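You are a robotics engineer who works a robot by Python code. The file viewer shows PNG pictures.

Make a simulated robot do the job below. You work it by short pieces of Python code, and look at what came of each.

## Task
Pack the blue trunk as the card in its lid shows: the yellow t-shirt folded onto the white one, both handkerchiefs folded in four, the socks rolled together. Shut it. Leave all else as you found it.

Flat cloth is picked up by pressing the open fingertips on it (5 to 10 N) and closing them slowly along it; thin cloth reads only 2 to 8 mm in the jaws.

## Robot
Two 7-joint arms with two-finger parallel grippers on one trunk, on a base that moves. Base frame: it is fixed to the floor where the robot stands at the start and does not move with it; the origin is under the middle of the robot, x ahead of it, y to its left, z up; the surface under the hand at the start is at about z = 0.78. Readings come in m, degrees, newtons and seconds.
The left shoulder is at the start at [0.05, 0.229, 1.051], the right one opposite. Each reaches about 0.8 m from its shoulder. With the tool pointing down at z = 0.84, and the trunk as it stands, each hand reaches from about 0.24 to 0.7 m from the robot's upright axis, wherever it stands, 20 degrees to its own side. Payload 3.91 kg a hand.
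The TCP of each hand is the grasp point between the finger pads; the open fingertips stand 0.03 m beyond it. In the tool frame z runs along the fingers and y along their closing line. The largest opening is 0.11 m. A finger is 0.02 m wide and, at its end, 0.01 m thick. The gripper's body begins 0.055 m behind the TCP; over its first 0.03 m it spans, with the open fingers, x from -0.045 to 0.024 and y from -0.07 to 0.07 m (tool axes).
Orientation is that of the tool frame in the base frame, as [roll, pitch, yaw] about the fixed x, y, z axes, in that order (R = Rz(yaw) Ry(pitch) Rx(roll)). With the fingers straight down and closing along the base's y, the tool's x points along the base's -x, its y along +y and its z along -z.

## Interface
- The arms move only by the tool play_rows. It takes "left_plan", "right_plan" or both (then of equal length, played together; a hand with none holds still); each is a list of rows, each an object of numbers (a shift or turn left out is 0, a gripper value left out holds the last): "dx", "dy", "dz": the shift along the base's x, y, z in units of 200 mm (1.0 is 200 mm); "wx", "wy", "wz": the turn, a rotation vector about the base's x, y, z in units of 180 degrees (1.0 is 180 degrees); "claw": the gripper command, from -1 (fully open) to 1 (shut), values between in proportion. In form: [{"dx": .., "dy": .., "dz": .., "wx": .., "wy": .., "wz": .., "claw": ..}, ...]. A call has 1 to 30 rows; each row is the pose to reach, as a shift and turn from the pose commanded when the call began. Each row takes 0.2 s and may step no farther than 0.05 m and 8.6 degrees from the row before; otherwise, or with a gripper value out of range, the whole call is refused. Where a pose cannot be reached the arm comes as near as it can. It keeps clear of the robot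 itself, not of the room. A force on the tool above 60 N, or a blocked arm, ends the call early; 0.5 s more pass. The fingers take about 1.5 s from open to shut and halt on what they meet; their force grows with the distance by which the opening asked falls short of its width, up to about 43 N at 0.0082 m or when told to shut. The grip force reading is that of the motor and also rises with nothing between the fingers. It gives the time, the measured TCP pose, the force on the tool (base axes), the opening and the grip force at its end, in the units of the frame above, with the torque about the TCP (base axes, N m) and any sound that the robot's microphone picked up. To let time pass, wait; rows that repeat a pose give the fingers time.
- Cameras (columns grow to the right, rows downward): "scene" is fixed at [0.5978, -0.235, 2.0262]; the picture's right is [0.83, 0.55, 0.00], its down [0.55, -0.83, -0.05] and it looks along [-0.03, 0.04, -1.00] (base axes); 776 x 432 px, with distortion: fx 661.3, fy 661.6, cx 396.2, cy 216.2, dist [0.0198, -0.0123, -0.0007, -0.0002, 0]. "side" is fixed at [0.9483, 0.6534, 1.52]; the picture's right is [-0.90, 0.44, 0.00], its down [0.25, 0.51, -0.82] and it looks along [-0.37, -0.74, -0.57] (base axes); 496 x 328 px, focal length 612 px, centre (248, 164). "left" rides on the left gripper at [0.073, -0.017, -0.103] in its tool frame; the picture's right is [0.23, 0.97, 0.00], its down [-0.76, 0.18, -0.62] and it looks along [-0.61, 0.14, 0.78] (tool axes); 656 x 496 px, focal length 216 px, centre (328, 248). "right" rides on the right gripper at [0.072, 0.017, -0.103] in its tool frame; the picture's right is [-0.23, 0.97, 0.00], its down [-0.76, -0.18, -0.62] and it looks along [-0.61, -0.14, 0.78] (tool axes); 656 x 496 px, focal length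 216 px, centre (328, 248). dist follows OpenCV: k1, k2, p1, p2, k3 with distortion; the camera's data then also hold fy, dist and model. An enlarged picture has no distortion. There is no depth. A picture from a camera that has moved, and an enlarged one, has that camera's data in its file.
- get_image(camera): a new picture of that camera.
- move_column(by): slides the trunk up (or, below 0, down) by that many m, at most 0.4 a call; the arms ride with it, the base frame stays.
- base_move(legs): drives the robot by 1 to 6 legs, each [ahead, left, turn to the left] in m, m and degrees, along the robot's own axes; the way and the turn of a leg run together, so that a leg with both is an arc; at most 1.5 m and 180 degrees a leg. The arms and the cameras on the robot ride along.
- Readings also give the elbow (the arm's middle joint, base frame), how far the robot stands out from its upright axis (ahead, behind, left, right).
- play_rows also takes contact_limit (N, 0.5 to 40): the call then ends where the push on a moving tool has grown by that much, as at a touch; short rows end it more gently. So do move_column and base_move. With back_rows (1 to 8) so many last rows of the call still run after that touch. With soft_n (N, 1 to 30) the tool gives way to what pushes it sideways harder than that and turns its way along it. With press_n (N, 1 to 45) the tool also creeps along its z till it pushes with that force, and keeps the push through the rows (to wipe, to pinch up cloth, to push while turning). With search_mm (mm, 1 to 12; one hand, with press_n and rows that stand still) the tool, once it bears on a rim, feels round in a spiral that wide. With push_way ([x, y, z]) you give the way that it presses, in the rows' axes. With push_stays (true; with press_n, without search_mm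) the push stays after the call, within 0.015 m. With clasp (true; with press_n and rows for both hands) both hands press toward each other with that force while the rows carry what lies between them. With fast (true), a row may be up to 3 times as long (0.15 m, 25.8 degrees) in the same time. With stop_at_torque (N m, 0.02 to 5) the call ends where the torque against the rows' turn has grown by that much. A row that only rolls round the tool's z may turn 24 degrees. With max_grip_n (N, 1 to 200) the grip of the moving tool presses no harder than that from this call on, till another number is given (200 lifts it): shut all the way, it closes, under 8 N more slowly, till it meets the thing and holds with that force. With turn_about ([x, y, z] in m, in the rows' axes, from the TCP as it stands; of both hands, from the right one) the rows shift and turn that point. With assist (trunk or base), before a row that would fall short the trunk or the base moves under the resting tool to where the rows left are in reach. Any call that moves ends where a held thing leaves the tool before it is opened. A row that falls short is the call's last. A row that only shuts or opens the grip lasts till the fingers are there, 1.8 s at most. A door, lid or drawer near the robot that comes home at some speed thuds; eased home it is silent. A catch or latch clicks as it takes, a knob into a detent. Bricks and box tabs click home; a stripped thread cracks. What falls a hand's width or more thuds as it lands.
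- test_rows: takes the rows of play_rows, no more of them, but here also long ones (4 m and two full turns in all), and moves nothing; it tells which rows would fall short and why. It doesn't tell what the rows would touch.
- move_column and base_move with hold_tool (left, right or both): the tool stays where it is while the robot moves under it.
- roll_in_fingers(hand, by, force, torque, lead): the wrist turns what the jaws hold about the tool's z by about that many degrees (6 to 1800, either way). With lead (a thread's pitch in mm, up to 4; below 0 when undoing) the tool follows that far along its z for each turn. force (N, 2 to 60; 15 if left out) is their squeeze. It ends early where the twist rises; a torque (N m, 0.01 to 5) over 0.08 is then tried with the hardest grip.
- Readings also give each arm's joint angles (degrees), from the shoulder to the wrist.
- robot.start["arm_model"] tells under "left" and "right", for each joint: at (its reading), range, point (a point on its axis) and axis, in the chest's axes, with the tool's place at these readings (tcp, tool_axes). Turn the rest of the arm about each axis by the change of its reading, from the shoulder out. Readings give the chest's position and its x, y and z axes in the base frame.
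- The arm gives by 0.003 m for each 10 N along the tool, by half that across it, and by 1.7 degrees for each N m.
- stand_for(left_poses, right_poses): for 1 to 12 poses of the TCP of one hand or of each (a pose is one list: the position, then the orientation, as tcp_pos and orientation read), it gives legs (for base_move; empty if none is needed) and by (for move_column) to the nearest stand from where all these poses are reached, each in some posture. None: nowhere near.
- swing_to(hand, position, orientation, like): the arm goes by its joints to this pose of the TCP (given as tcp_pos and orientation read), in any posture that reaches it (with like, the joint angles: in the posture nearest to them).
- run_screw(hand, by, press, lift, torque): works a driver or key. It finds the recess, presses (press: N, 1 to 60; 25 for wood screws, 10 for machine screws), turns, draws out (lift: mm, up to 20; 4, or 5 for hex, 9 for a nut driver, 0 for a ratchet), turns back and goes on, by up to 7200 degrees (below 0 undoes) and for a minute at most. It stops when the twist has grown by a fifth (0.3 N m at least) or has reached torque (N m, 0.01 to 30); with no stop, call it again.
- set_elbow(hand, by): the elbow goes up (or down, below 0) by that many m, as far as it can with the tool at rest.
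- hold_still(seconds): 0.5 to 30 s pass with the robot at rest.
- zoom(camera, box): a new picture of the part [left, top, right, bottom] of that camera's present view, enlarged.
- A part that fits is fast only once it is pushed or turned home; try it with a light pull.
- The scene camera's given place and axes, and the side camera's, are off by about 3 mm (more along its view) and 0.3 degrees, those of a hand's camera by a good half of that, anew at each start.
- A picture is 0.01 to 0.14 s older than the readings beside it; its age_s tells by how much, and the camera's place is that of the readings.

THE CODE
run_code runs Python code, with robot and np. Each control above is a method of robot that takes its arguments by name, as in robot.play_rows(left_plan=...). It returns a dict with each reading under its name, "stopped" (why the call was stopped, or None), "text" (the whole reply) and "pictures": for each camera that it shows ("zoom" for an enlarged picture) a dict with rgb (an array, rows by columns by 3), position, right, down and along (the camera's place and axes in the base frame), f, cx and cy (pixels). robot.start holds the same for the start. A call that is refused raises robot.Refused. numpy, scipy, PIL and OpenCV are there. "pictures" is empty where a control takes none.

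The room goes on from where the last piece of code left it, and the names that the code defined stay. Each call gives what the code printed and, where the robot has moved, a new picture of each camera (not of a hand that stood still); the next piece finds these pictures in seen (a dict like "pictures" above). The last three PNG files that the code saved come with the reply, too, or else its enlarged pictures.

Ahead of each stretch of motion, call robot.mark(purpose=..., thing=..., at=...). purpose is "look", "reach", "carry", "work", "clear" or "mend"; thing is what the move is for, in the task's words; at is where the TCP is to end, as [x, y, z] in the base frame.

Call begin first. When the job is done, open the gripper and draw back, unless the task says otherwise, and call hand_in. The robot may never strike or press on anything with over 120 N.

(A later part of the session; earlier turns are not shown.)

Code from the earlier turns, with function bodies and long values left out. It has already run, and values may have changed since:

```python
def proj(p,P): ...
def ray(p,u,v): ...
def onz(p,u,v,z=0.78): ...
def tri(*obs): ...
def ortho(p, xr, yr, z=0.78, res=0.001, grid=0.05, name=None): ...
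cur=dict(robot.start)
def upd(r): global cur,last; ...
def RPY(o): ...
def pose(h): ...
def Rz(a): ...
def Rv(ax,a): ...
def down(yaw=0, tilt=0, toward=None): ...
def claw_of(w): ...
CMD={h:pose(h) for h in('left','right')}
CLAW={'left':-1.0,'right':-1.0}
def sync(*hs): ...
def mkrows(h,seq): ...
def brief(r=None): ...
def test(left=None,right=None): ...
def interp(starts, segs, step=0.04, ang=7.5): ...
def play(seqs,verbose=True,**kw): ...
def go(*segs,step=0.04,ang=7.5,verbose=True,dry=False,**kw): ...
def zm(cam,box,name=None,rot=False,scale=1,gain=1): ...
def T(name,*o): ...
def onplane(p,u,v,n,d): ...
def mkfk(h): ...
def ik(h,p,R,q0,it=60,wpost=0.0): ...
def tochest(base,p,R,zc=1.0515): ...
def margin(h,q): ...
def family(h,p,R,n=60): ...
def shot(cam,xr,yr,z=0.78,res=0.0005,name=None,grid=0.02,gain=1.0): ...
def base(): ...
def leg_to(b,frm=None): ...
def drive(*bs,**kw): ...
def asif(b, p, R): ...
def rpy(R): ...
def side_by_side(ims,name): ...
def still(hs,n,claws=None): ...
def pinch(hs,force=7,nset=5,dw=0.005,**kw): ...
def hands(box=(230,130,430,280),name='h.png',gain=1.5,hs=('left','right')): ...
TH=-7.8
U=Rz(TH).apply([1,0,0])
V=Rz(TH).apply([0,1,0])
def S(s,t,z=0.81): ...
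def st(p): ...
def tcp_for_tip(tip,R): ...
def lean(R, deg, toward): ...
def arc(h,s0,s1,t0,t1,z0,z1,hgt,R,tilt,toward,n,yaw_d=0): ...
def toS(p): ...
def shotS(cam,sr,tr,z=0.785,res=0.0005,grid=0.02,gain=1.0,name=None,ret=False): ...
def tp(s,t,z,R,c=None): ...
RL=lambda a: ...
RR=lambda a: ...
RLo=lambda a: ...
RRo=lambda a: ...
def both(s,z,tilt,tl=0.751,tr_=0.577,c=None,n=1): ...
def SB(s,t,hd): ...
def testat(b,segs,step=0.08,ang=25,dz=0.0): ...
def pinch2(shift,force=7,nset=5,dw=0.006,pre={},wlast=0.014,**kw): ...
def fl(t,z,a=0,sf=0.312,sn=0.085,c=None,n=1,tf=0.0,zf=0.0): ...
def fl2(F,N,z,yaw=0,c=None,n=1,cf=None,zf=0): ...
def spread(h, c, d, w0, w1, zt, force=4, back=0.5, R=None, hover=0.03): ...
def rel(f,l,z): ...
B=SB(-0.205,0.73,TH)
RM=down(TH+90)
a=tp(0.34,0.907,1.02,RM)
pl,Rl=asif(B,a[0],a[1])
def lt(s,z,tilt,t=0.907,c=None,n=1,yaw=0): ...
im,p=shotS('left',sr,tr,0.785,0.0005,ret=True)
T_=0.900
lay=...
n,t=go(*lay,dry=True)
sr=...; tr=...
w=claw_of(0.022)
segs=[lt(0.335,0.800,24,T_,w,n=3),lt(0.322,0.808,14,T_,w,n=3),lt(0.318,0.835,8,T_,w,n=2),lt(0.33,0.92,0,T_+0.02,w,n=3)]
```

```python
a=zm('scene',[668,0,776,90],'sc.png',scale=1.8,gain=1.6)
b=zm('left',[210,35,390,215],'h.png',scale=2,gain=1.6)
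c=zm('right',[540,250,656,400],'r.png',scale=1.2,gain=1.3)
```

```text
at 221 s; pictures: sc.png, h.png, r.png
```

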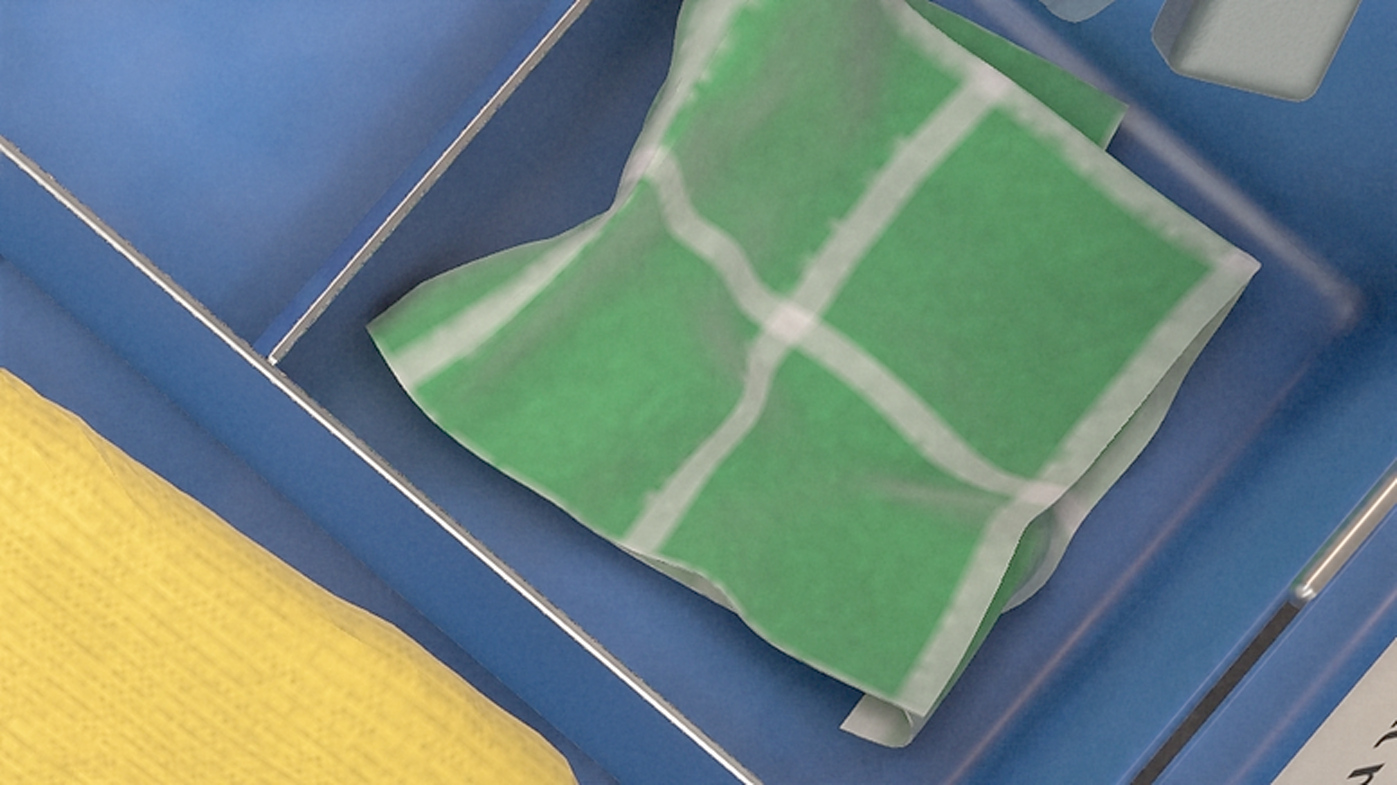

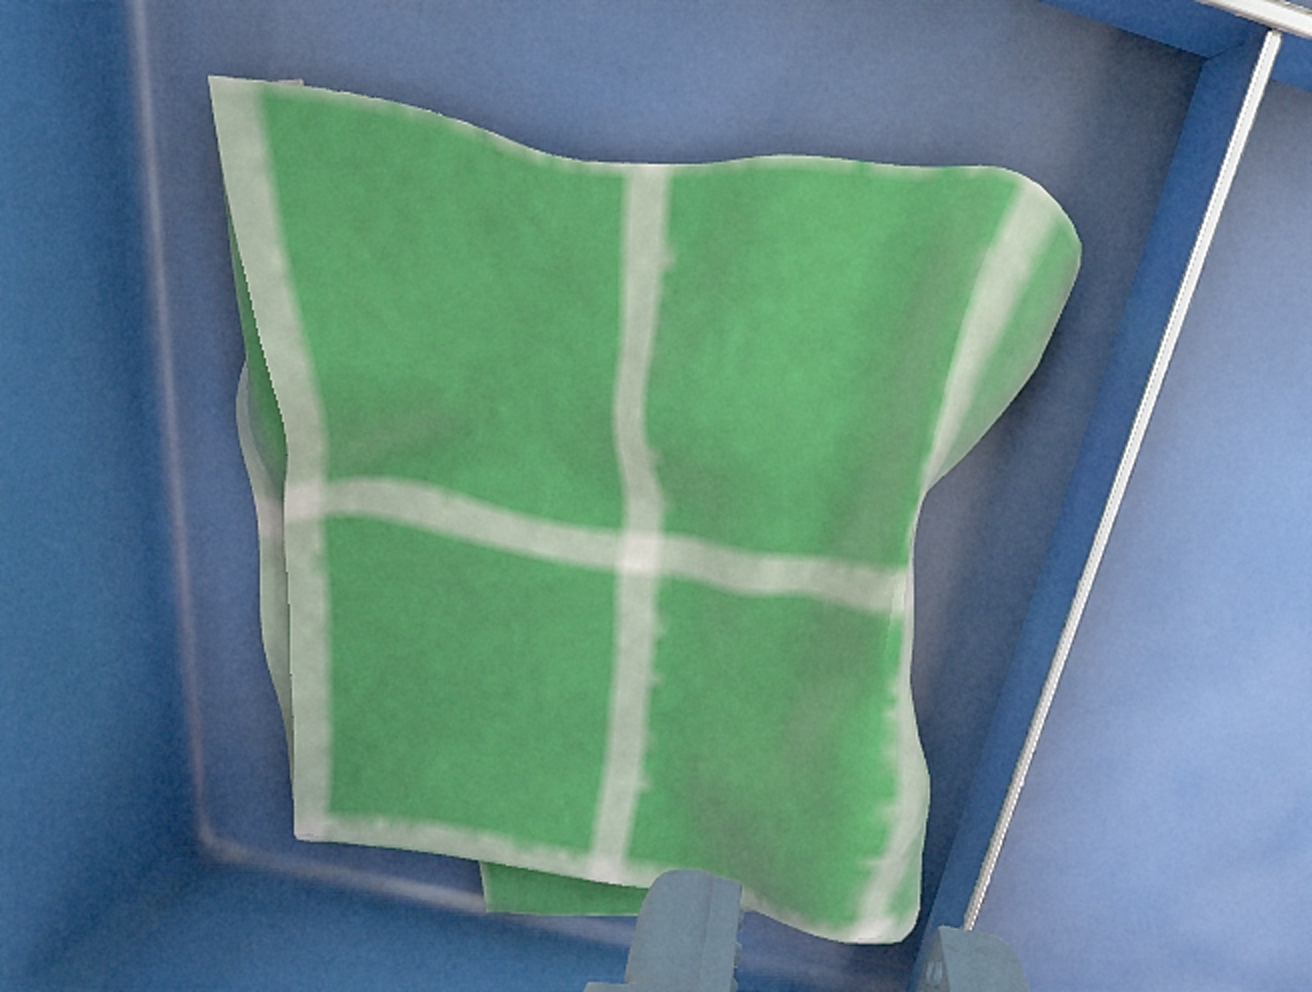

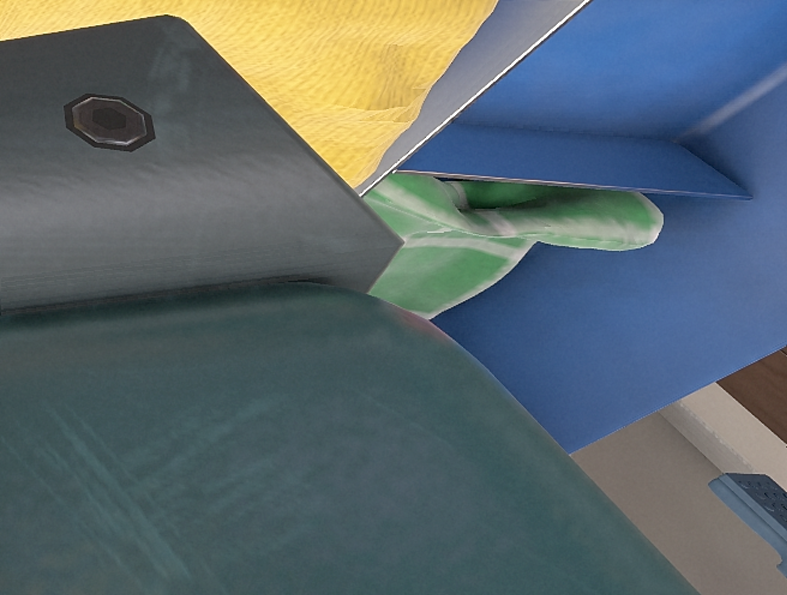

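```python
A=toS(a);Bq=toS(b)
for n,u1,v1,u2,v2 in[('apex',648,165,905,590),('centre cross',790,323,640,551),('right crease stripe',402,378,1040,192),('far cross',1040,492,308,498),('left cross',990,87,610,866),('top corner',925,713,210,77),('closed end',1259,264,298,836),('poke',1127,106,487,911),('right cross',642,548,648,168)]:
    print(n,*tri((A,u1/1.8,v1/1.8),(Bq,u2/2,v2/2)))
```

```text
apex [0.3184 0.8921 0.8315] [0.0016724154254400738, 0.001672415425439843]
centre cross [0.3659 0.9012 0.8069] [0.0008845168338549244, 0.0008845168338547596]
right crease stripe [0.3114 0.8356 0.8094] [0.001147022809841564, 0.0011470228098412652]
far cross [0.4264 0.9056 0.8114] [0.001142977453234882, 0.0011429774532349718]
left cross [0.3618 0.9557 0.8267] [0.001209380384589538, 0.001209380384589521]
top corner [0.438  0.8514 0.8146] [0.0010788863396194752, 0.0010788863396195638]
closed end [0.4281 0.9689 0.8178] [0.0017611086086298914, 0.0017611086086296327]
poke [0.3823 0.9605 0.8452] [0.000684202465981146, 0.0006842024659812615]
right cross [0.3739 0.8465 0.8008] [0.00010667263432552505, 0.00010667263432547069]
at 221 s; pictures: none, as the robot has not moved
```

```python
sync()
robot.mark(purpose='mend',thing='the green handkerchief, whose lower half buckled',at=list(S(0.32,0.898,0.83)))
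go(lt(0.320,0.835,0,0.898,claw_of(0.034),n=3))
b2=toS(zm('left',[180,40,480,290],'h.png',scale=2,gain=1.4))
```

```text
t 222.4 stopped None base [0.3022, 0.3361, -8.1] chest [0.3018, 0.3362, 1.055]
  left [0.8447, 0.4331, 0.8656] [-179.9, 0.1, -97.7] F [-0.1, -0.4, 0.1] w 0.0344 g 0.1 q [94.2, 34.2, -96.3, 84.6, -86.2, 86.5, -39.8] el [0.668, 0.676, 1.073]
  right [0.5494, -0.0601, 0.9797] [-179.9, -0.1, -167.8] F [0.0, -0.8, -0.1] w 0.0356 g 0.0 q [124.8, 87.6, -100.3, 128.1, 106.7, -108.3, 23.0] el [0.3069, -0.2072, 1.0708]
at 222 s; pictures: scene, left, side, h.png
```

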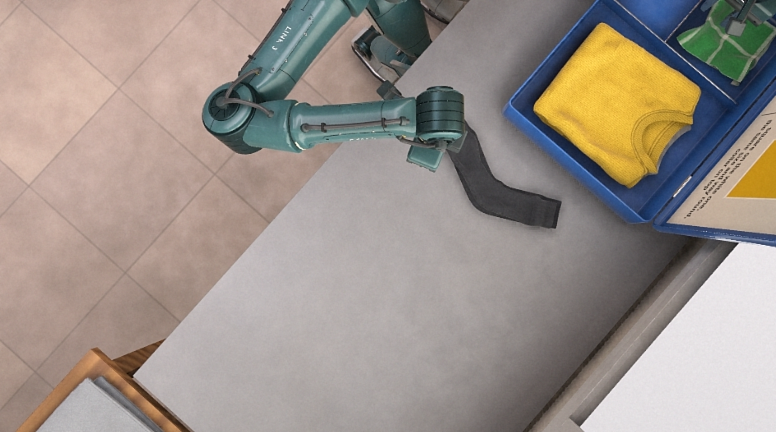

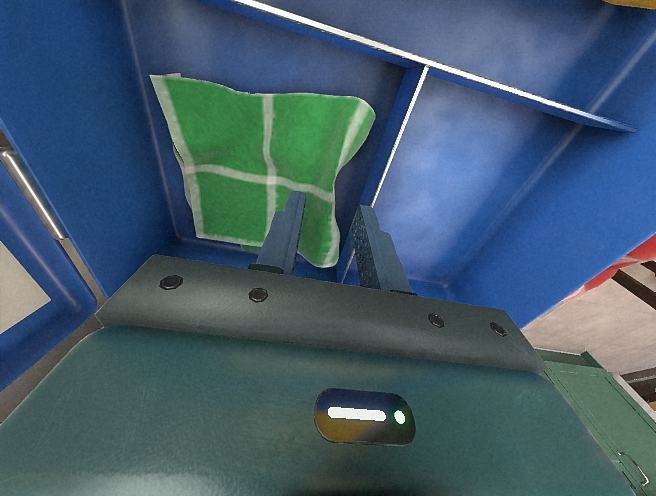

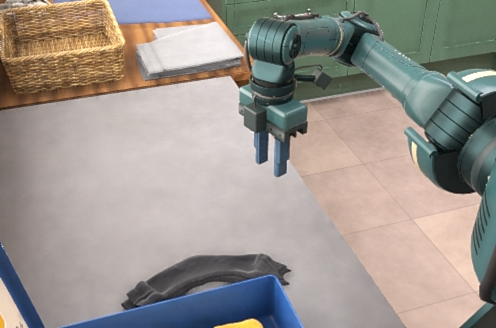

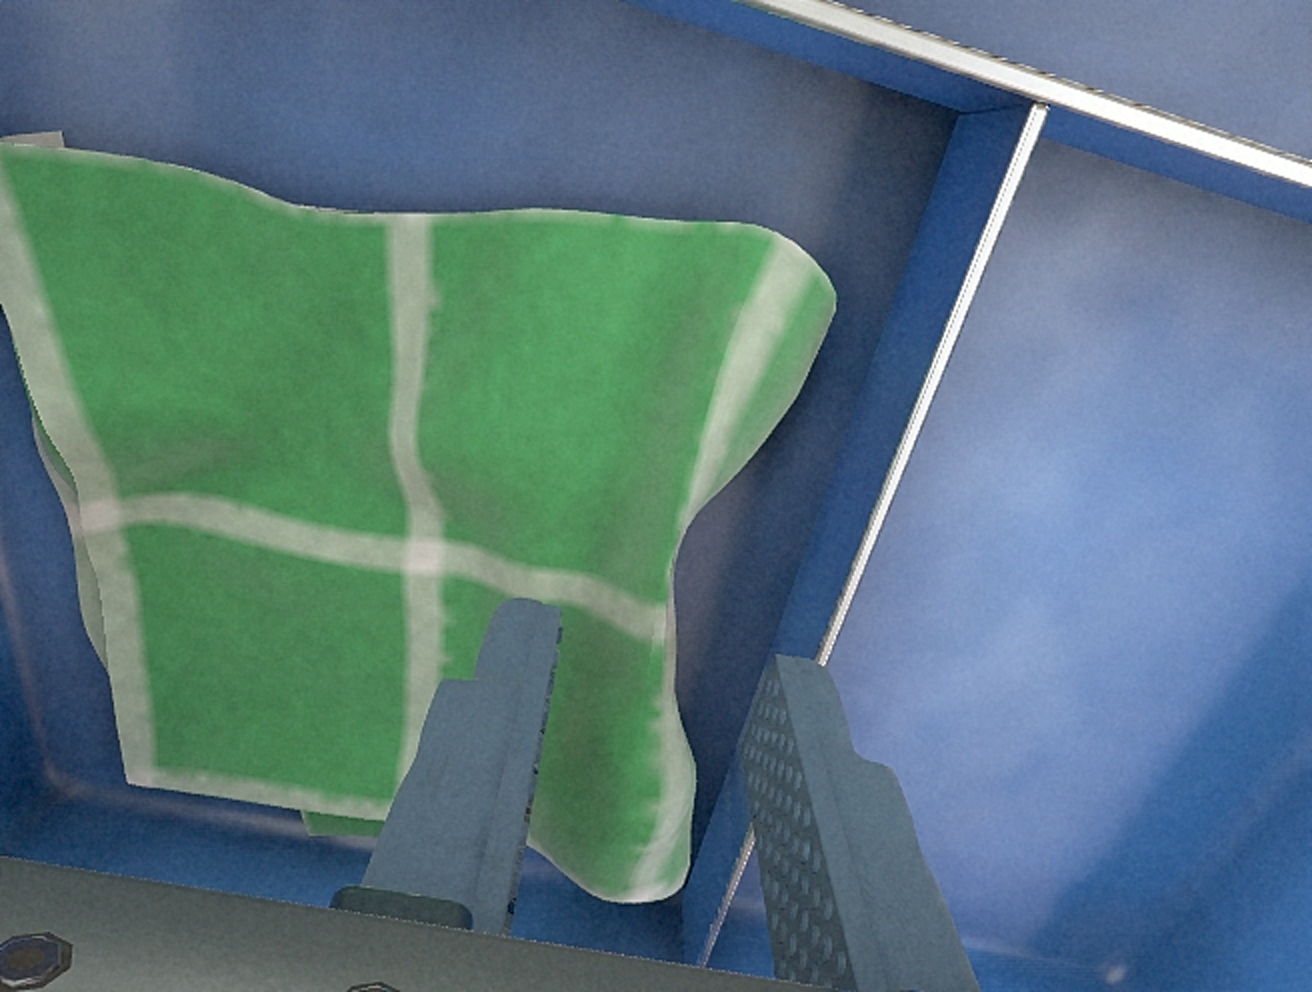

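```python
for n,u1,v1,u2,v2 in[('apex',660,625,900,592),('centre cross',424,555,640,551),('right crease stripe',795,248,1040,192),('far cross',98,514,308,498),('closed end',128,783,298,836),('poke',310,835,487,911),('right cross',410,218,648,168),('crease left',640,900,880,940)]:
    print(n,*tri((b2,u1/2,v1/2),(Bq,u2/2,v2/2)))
print(onz(b2,1040/2,105/2,0.816),onz(b2,825/2,660/2,0.816))
```

```text
apex [0.3192 0.8941 0.8193] [6.329220505627395e-05, 6.329220505628202e-05]
centre cross [0.3687 0.9055 0.7858] [0.00032200769174139666, 0.0003220076917413445]
right crease stripe [0.3092 0.834  0.7869] [8.039142152724976e-05, 8.039142152718803e-05]
far cross [0.4314 0.9087 0.7944] [0.0008447090529351163, 0.0008447090529352502]
closed end [0.4364 0.9805 0.7914] [0.0008220937127777787, 0.0008220937127778604]
poke [0.394  0.9935 0.7845] [0.0004260902391334727, 0.000426090239133514]
right cross [0.3765 0.8461 0.7804] [0.0003934175019741109, 0.0003934175019743057]
crease left [0.3066 0.9593 0.8246] [0.001464606368891796, 0.0014646063688917418]
[0.2866 0.8096 0.816 ] [0.2854 0.8954 0.816 ]
at 222 s; pictures: none, as the robot has not moved
```

```python
sync()
go(lt(0.3205,0.797,0,0.898,n=3),verbose=False)
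go({'left':(None,None,1.0),'n':1},{'left':(None,),'n':2})
if cur['left_grip_width']>0.001:
    go(lt(0.345,0.86,0,0.898,n=3),lt(0.37,0.95,0,0.898,n=4))
    hands((180,40,480,290),gain=1.1,hs=('left',))
    zm('right',[520,230,656,400],'r.png',scale=1.5,gain=1.2)
```

```text
t 224.8 stopped None base [0.3022, 0.3361, -8.1] chest [0.3018, 0.3362, 1.055]
  left [0.845, 0.434, 0.8271] [180.0, 0.1, -97.8] F [0.2, -0.7, 0.3] w 0.0025 g 42.9 q [90.5, 33.9, -97.7, 84.0, -88.9, 82.8, -40.0] el [0.67, 0.675, 1.055]
  right [0.5494, -0.0601, 0.9797] [-179.9, -0.1, -167.8] F [-0.1, -0.7, 0.0] w 0.0356 g 0.1 q [124.8, 87.6, -100.3, 128.1, 106.7, -108.3, 23.0] el [0.3069, -0.2072, 1.0708]
t 227.2 stopped None base [0.3022, 0.3361, -8.1] chest [0.3018, 0.3362, 1.0549]
  left [0.8942, 0.4272, 0.9795] [-180.0, 0.3, -98.1] F [0.1, -0.4, -0.2] w 0.0025 g 42.9 q [103.7, 24.8, -92.7, 63.4, -80.5, 98.5, -51.3] el [0.6769, 0.629, 1.1231]
  right [0.5495, -0.06, 0.9797] [-179.8, -0.1, -167.8] F [-0.1, -0.8, 0.2] w 0.0356 g 0.0 q [125.1, 87.5, -100.6, 128.1, 106.7, -108.3, 23.0] el [0.3069, -0.2072, 1.0708]
at 228 s; pictures: scene, left, side, h.png, r.png
```

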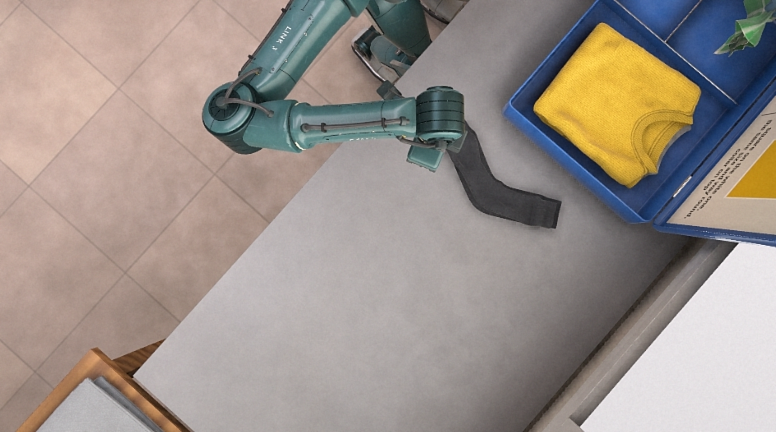

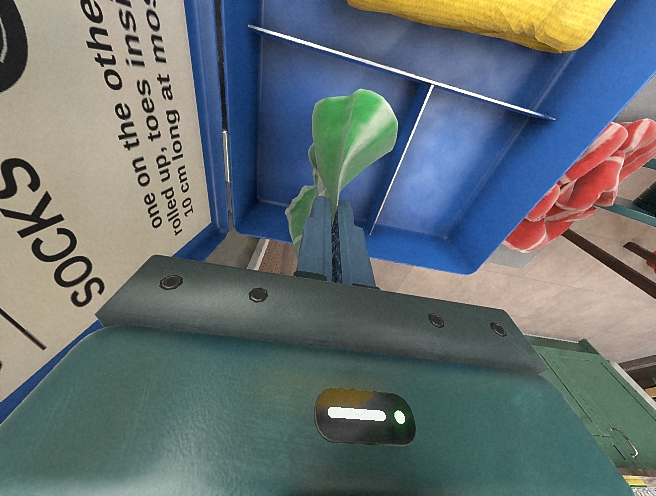

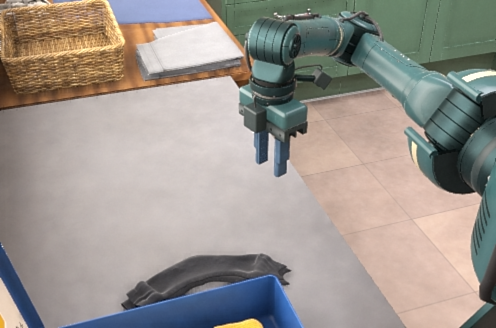

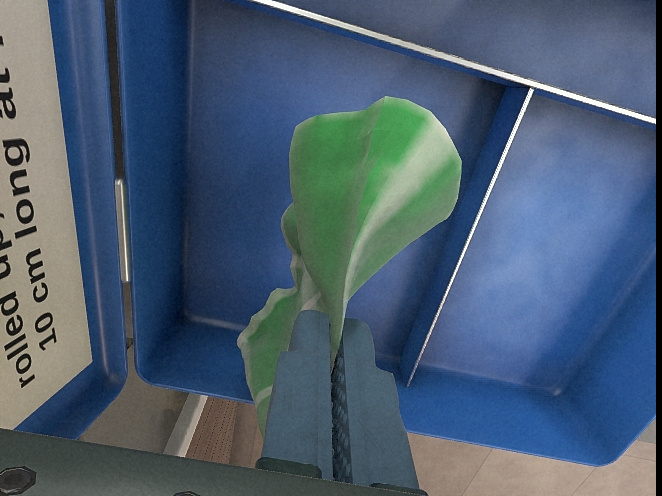

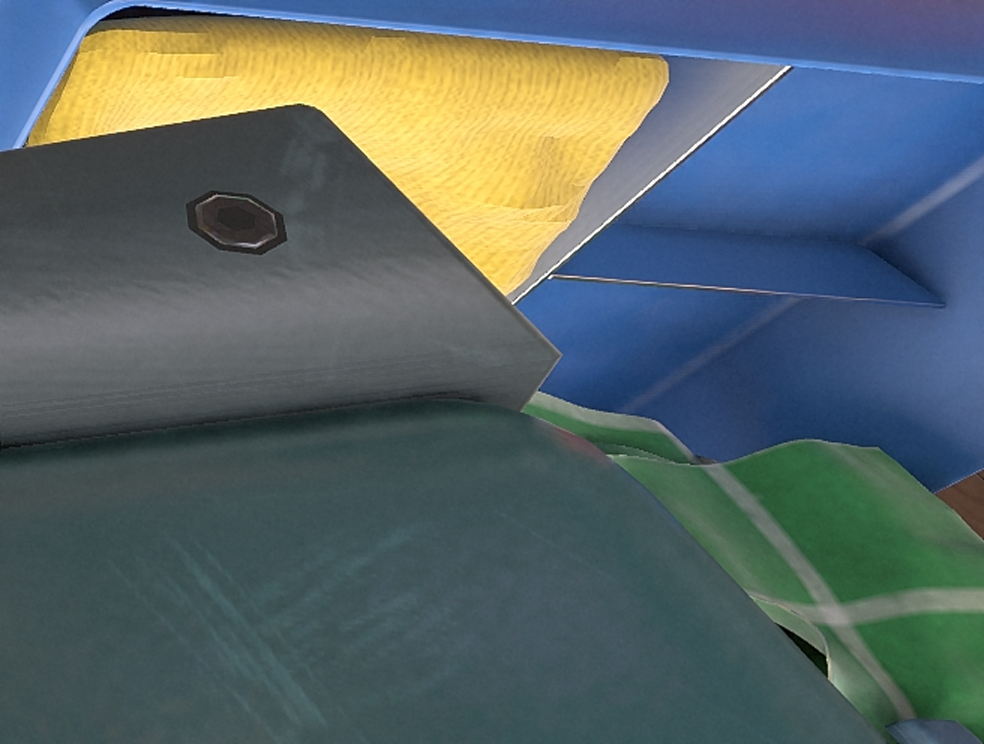

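```python
sync()
RV=down(TH)
def lv(t,z,tilt,s=0.369,c=None,n=1): return {'left':tp(s,t,z,lean(RV,tilt,TH-90),c),'n':n}
pre=[lv(0.735,0.965,10)]
lay=[lv(0.77,0.925,15,n=2),lv(0.82,0.893,20,n=2),lv(0.87,0.86,18,n=3),lv(0.915,0.825,11,n=3),lv(0.946,0.797,5,n=3)]
n,t=go(*(pre+lay),dry=True);print(n,t)
if 'every row' in t:
    robot.mark(purpose='carry',thing='the green handkerchief into its compartment',at=list(lay[-1]['left'][0]))
    go(*(pre+lay),ang=8.4)
    side_by_side([shotS('left',sr,tr,0.785,0.0004,gain=1.2),shotS('scene',sr,tr,0.787,0.0004,gain=1.2)],'v.png')
    hands((130,60,480,330),gain=1.1,hs=('left',))
```

```text
26 every row is in reach
t 233.2 stopped None base [0.3022, 0.336, -8.1] chest [0.302, 0.3363, 1.0561]
  left [0.8997, 0.4766, 0.8267] [-175.2, -0.3, 172.5] F [0.0, -0.5, -0.4] w 0.0025 g 42.6 q [85.1, 34.6, -89.1, 68.9, -88.9, 84.3, -145.7] el [0.667, 0.6781, 1.0339]
  right [0.5494, -0.0601, 0.9797] [-179.9, -0.1, -167.8] F [-0.1, -0.7, -0.2] w 0.0356 g 0.1 q [125.0, 87.6, -100.7, 128.1, 106.6, -108.1, 23.0] el [0.307, -0.2071, 1.0721]
at 233 s; pictures: scene, left, side, v.png, h.png
```

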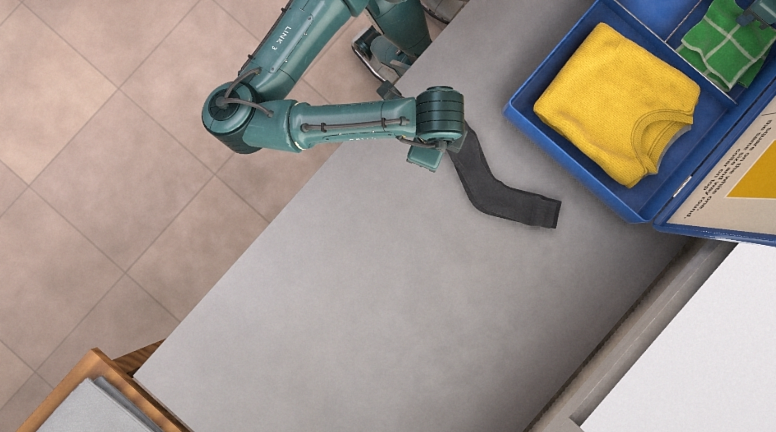

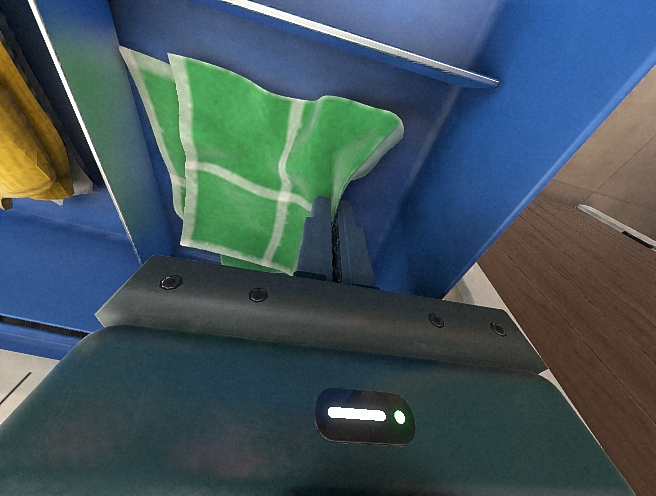

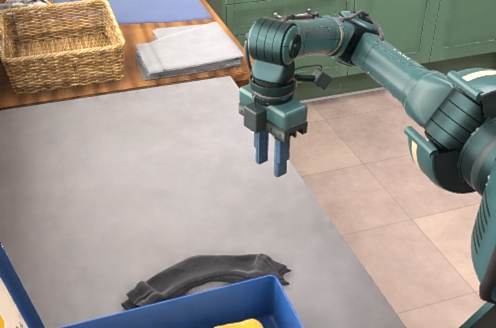

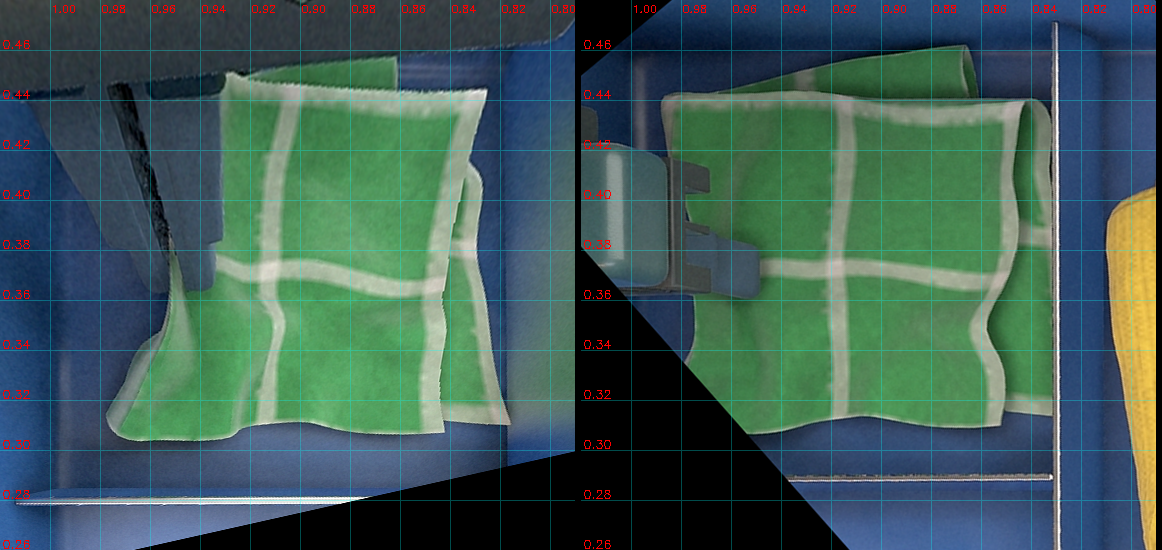

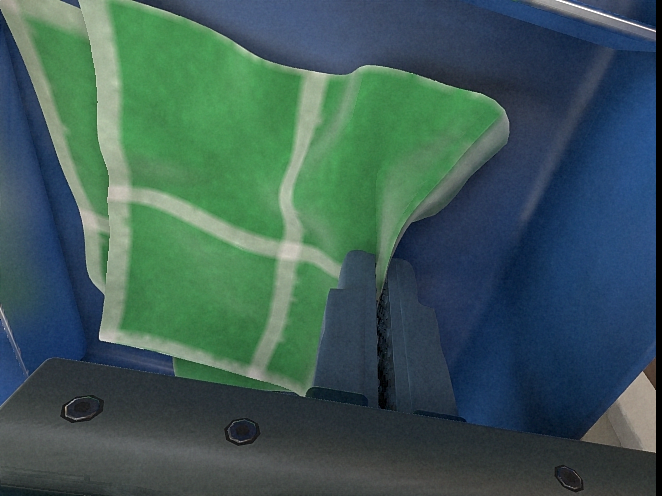

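```python
sync()
w=claw_of(0.016)
go(lv(0.950,0.790,4,n=2),lv(0.952,0.792,2,c=w,n=3),lv(0.960,0.805,0,c=w,n=3),lv(0.958,0.85,0,c=w,n=2),verbose=False)
RI=lambda a=12: lean(down(TH+90),a,TH+90)
robot.mark(purpose='work',thing='press the crease of the green handkerchief flat',at=list(S(0.375,0.96,0.812)))
go({'left':tp(0.372,0.925,0.875,RI(),claw_of(0.02))},ang=8.4)
side_by_side([shotS('left',sr,tr,0.785,0.0004,gain=1.2),shotS('scene',sr,tr,0.787,0.0004,gain=1.2)],'v.png')
hands((180,30,480,290),gain=1.1,hs=('left',))
```

```text
t 238.3 stopped None base [0.3022, 0.3361, -8.1] chest [0.3019, 0.3362, 1.0532]
  left [0.8984, 0.4468, 0.9041] [-179.6, 12.0, -97.6] F [0.0, -0.5, -0.1] w 0.0185 g 0.0 q [96.5, 24.2, -94.6, 66.5, -93.0, 98.4, -48.5] el [0.684, 0.6251, 1.084]
  right [0.5494, -0.0601, 0.9797] [-179.8, -0.1, -167.8] F [-0.2, -0.7, 0.0] w 0.0356 g 0.1 q [125.3, 87.4, -100.4, 127.9, 107.0, -108.5, 23.1] el [0.3081, -0.2069, 1.0701]
at 238 s; pictures: scene, left, side, v.png, h.png
```

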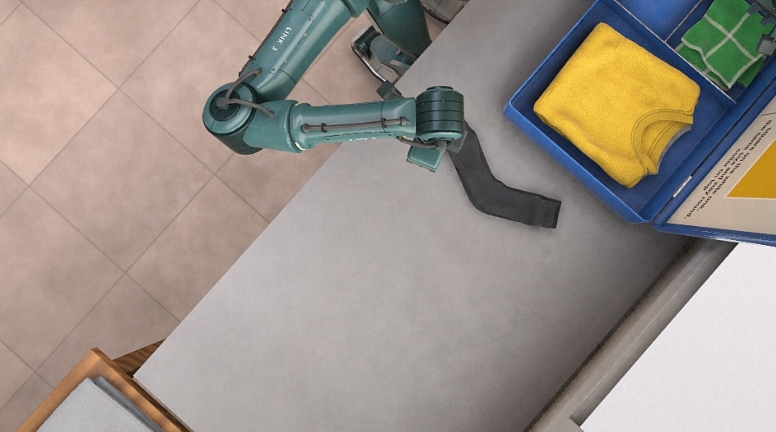

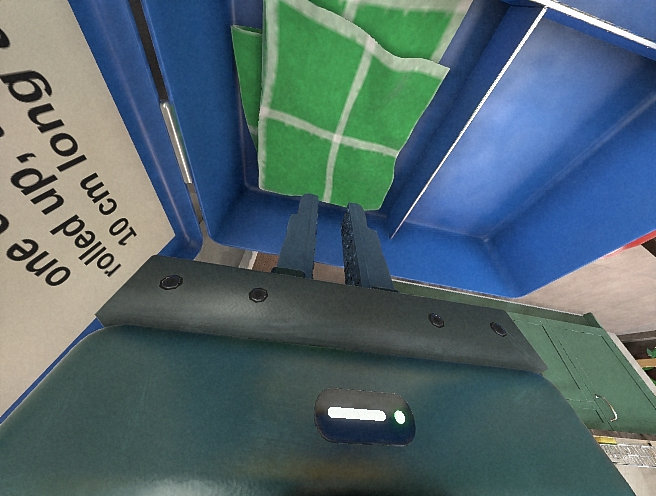

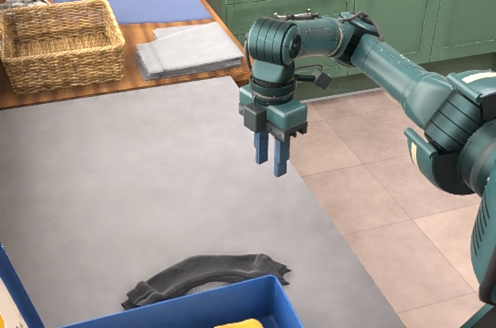

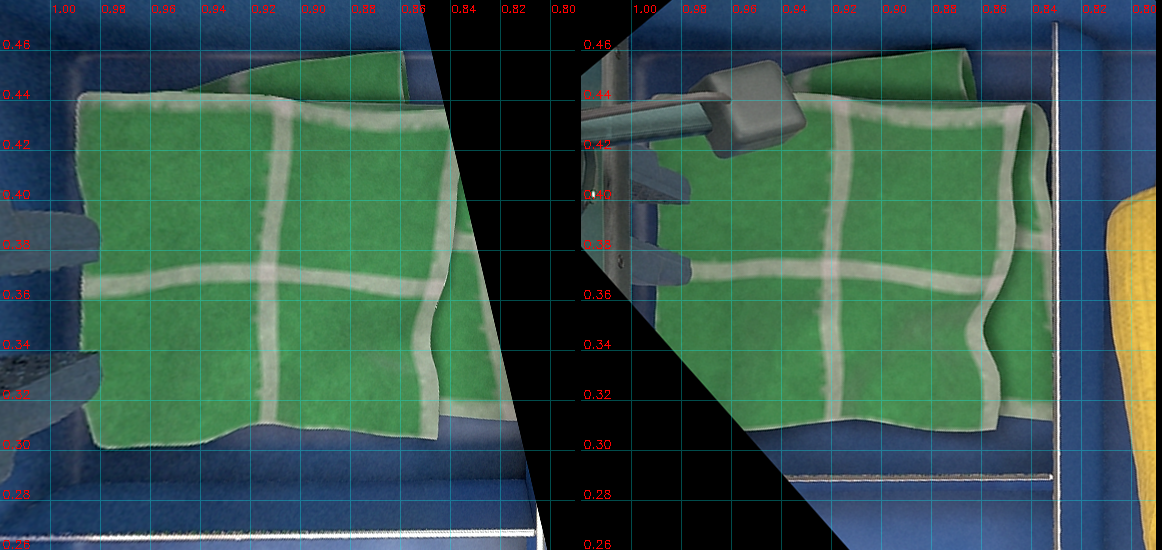

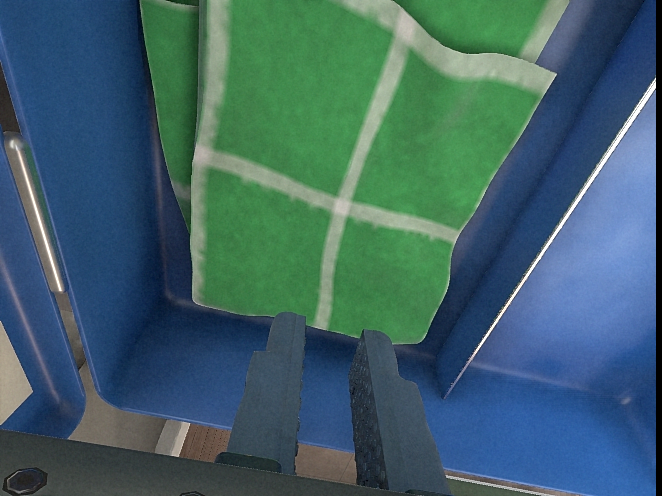

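```python
sync()
r=spread('left',(0.372,0.970),(1,0),0.02,0.10,0.782,force=3,back=0.0,R=RI(15),hover=0.04)
print(r['left_ft_torque'])
p=CMD['left'][0]
go({'left':(p+[0,0,0.03],),'n':2},{'left':tp(0.325,0.893,0.87,down(TH),claw_of(0.06))},ang=8.4)
side_by_side([shotS('left',sr,tr,0.783,0.0004,gain=1.2),shotS('scene',sr,tr,0.787,0.0004,gain=1.2)],'v.png')
```

```text
t 245.1 stopped None base [0.3022, 0.3361, -8.1] chest [0.3018, 0.3362, 1.0532]
  left [0.905, 0.4903, 0.8134] [179.6, 15.0, -98.3] F [0.6, -0.4, 2.6] w 0.0997 g 0.1 q [88.6, 27.5, -98.8, 66.3, -98.8, 90.7, -50.9] el [0.681, 0.642, 1.0428]
  right [0.5493, -0.0601, 0.9797] [-179.8, -0.1, -167.8] F [0.1, -0.4, 0.0] w 0.0356 g 0.1 q [125.3, 87.4, -100.4, 127.9, 107.0, -108.5, 23.1] el [0.3081, -0.2069, 1.0701]
[0.05, 0.08, 0.04]
t 248.3 stopped None base [0.3022, 0.3361, -8.1] chest [0.3019, 0.3362, 1.0507]
  left [0.8486, 0.4278, 0.8994] [-179.9, 0.1, 172.3] F [0.0, -0.5, 0.1] w 0.0599 g 0.1 q [95.5, 33.0, -91.4, 82.6, -85.6, 92.0, -130.2] el [0.67, 0.67, 1.0761]
  right [0.5494, -0.06, 0.9798] [-179.8, -0.1, -167.8] F [-0.1, -0.4, 0.3] w 0.0356 g 0.1 q [125.5, 87.2, -100.2, 127.7, 107.3, -108.8, 23.1] el [0.308, -0.2069, 1.0679]
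at 248 s; pictures: scene, left, side, v.png
```

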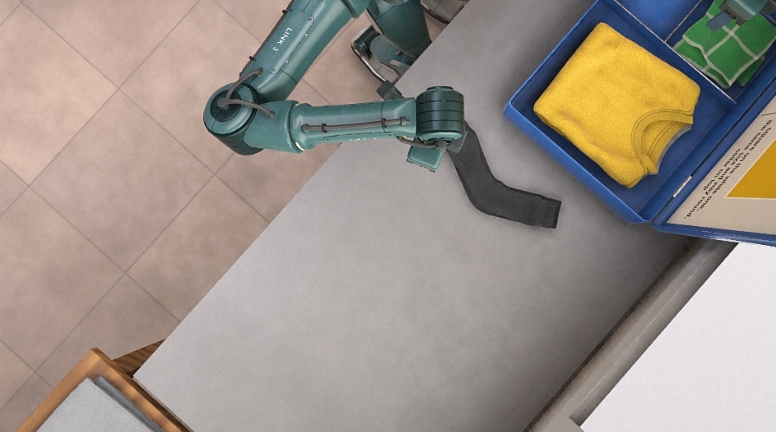

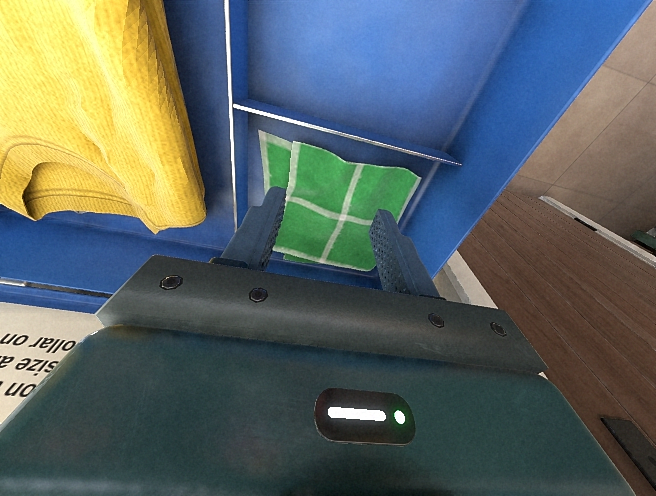

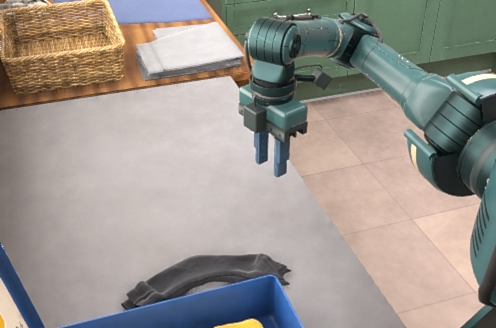

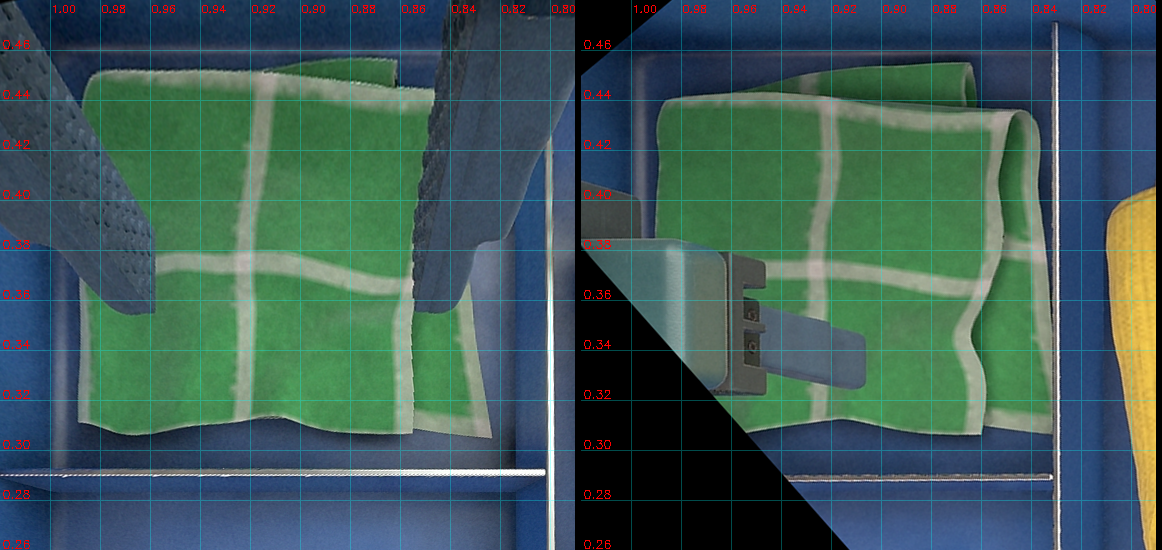

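```python
sync()
RP=lean(down(TH),9,TH+90)
def finger_tcp(tip,R,w,side):
    # TCP so that the middle of one fingertip (side = +1/-1 along tool y) is at tip
    return np.asarray(tip,float)-R.apply([0,side*(w/2+0.005),0.03])
w=0.06
robot.mark(purpose='work',thing='even up the corners of the green handkerchief',at=list(finger_tcp(S(0.32,0.853,0.783),RP,w,-1)))
go({'left':(finger_tcp(S(0.319,0.833,0.82),RP,w,-1),RP)},{'left':(finger_tcp(S(0.319,0.833,0.787),RP,w,-1),RP),'n':3},verbose=False)
p,Q=CMD['left'];d=0.021*V+0.002*U
seq=[(p,Q,CLAW['left'])]*5+[(p+d*i/6,Q,CLAW['left']) for i in range(1,7)]+[(p+d,Q,CLAW['left'])]*2
r=play({'left':seq},press_n=2.5)
p=CMD['left'][0]
go({'left':(p+[0,0,0.025],),'n':2},{'left':tp(0.30,0.90,0.90,down(TH))})
side_by_side([shotS('left',sr,tr,0.783,0.0004,gain=1.2),shotS('scene',sr,tr,0.787,0.0004,gain=1.2)],'v.png')
```

```text
t 252.8 stopped None base [0.3022, 0.3361, -8.1] chest [0.3017, 0.3362, 1.0508]
  left [0.8438, 0.42, 0.8159] [171.1, 0.0, 172.3] F [-0.2, -0.9, 2.0] w 0.0599 g 0.1 q [89.7, 27.6, -98.1, 81.4, -94.2, 89.0, -125.8] el [0.681, 0.6428, 1.0459]
  right [0.5493, -0.0601, 0.9798] [-179.8, -0.1, -167.8] F [-0.2, -0.6, 0.2] w 0.0356 g 0.1 q [125.5, 87.2, -100.2, 127.7, 107.3, -108.8, 23.1] el [0.308, -0.2069, 1.0679]
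t 254.3 stopped None base [0.3022, 0.336, -8.1] chest [0.302, 0.336, 1.0507]
  left [0.8247, 0.4385, 0.9294] [180.0, 0.1, 171.9] F [0.1, -0.5, -0.3] w 0.0599 g 0.1 q [97.9, 36.7, -89.0, 89.3, -83.8, 95.7, -127.4] el [0.6609, 0.6889, 1.0871]
  right [0.5495, -0.0602, 0.9796] [-179.9, -0.1, -167.8] F [0.1, -0.8, 0.0] w 0.0356 g 0.0 q [125.5, 87.2, -100.2, 127.7, 107.3, -108.8, 23.1] el [0.308, -0.2069, 1.0679]
at 254 s; pictures: scene, left, side, v.png
```

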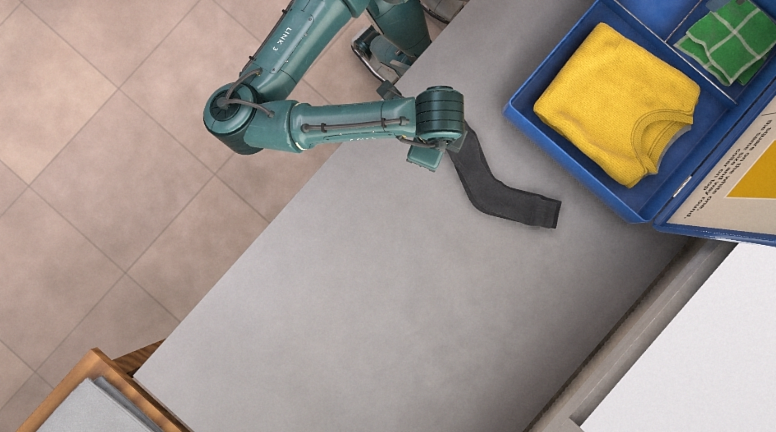

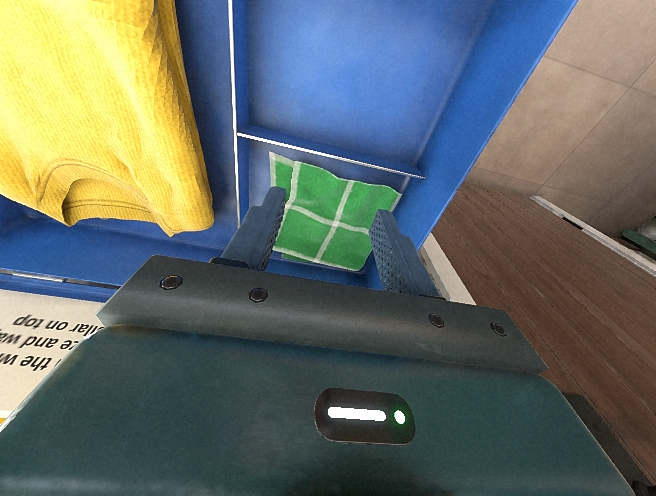

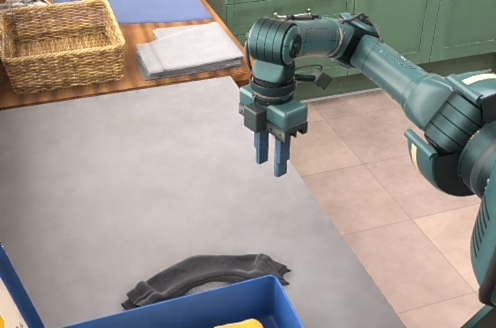

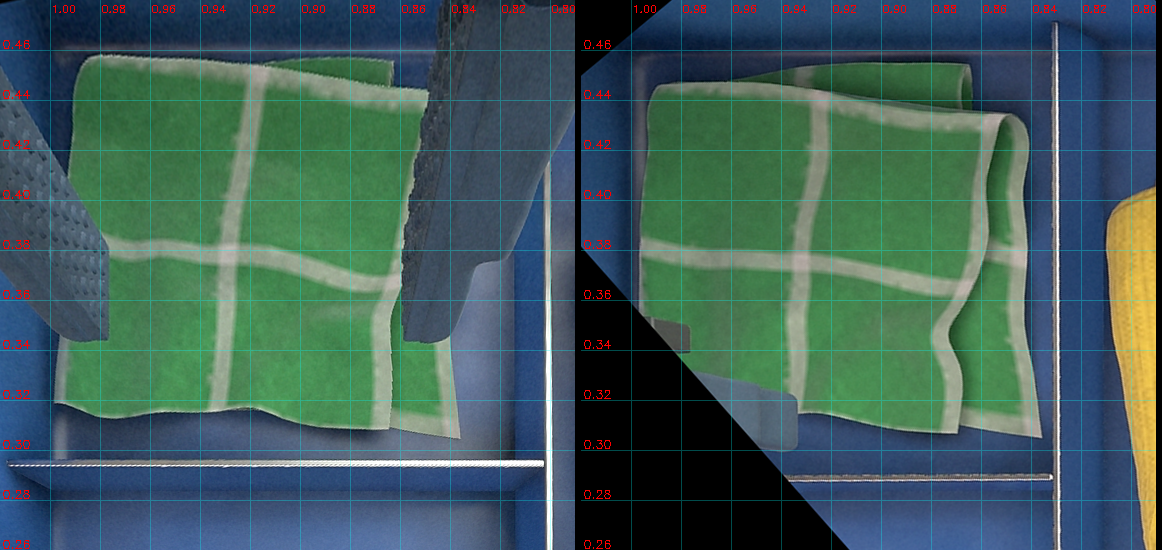

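```python
sync()
B=SB(-0.33,0.88,-22)
w=claw_of(0.034)
a=tp(0.085,0.84,0.93,down(TH+180));b=tp(-0.05,0.82,0.90,lean(down(TH),12,TH))
pl,Rl=asif(B,a[0],a[1]);pr,Rr=asif(B,b[0],b[1])
print(st(pl),st(pr))
segs=[{'left':((CMD['left'][0]+pl)/2+[0,0,0.02],Rz(100)*CMD['left'][1],w),'right':((CMD['right'][0]+pr)/2,None,w)},{'left':(pl,Rl,w),'right':(pr,Rr,w)}]
n,t=go(*segs,dry=True);print(n,t)
if 'every row' in t:
    robot.mark(purpose='reach',thing='two corners of the red handkerchief',at=list(a[0]))
    go(*segs,ang=8.4,verbose=False)
    drive(B)
    sr,tr=(-0.09,0.17),(0.76,1.08)
    im1,pa=shotS('left',sr,tr,0.783,0.0004,gain=1.1,ret=True);im2,pb=shotS('right',sr,tr,0.783,0.0004,gain=1.1,ret=True)
    side_by_side([im1,im2],'v.png')
```

```text
[0.2085 0.7889] [0.0762 0.7356]
27 left hand would fall short: row 26, 27 (row 26: joint 7 at its end (1 is at the shoulder); short by 0.002 m and 102.0 degrees; another posture of the arm reaches the last pose; with assist the robot looks for a place from which the rows are in reach)
at 254 s; pictures: scene, side
```

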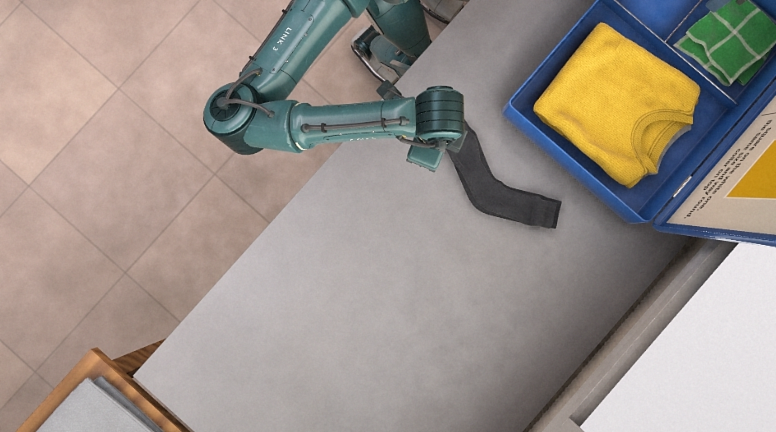

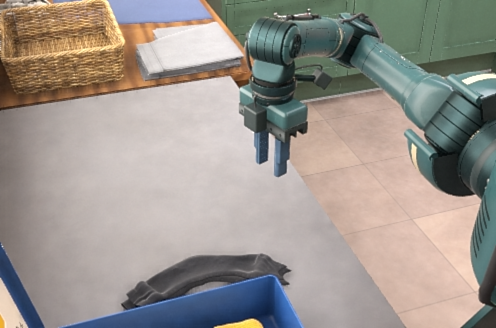

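```python
shotS('scene',(-0.12,0.55),(0.2,1.1),z=0.785,res=0.001,grid=0.05,gain=1.3,name='a.png')
shotS('scene',(0.25,0.5),(0.78,1.03),z=0.79,res=0.0004,grid=0.02,gain=1.3,name='b.png')
shotS('scene',(-0.1,0.2),(0.76,1.08),z=0.785,res=0.0004,grid=0.02,gain=1.5,name='c.png')
```

```text
at 254 s; pictures: a.png, b.png, c.png
```

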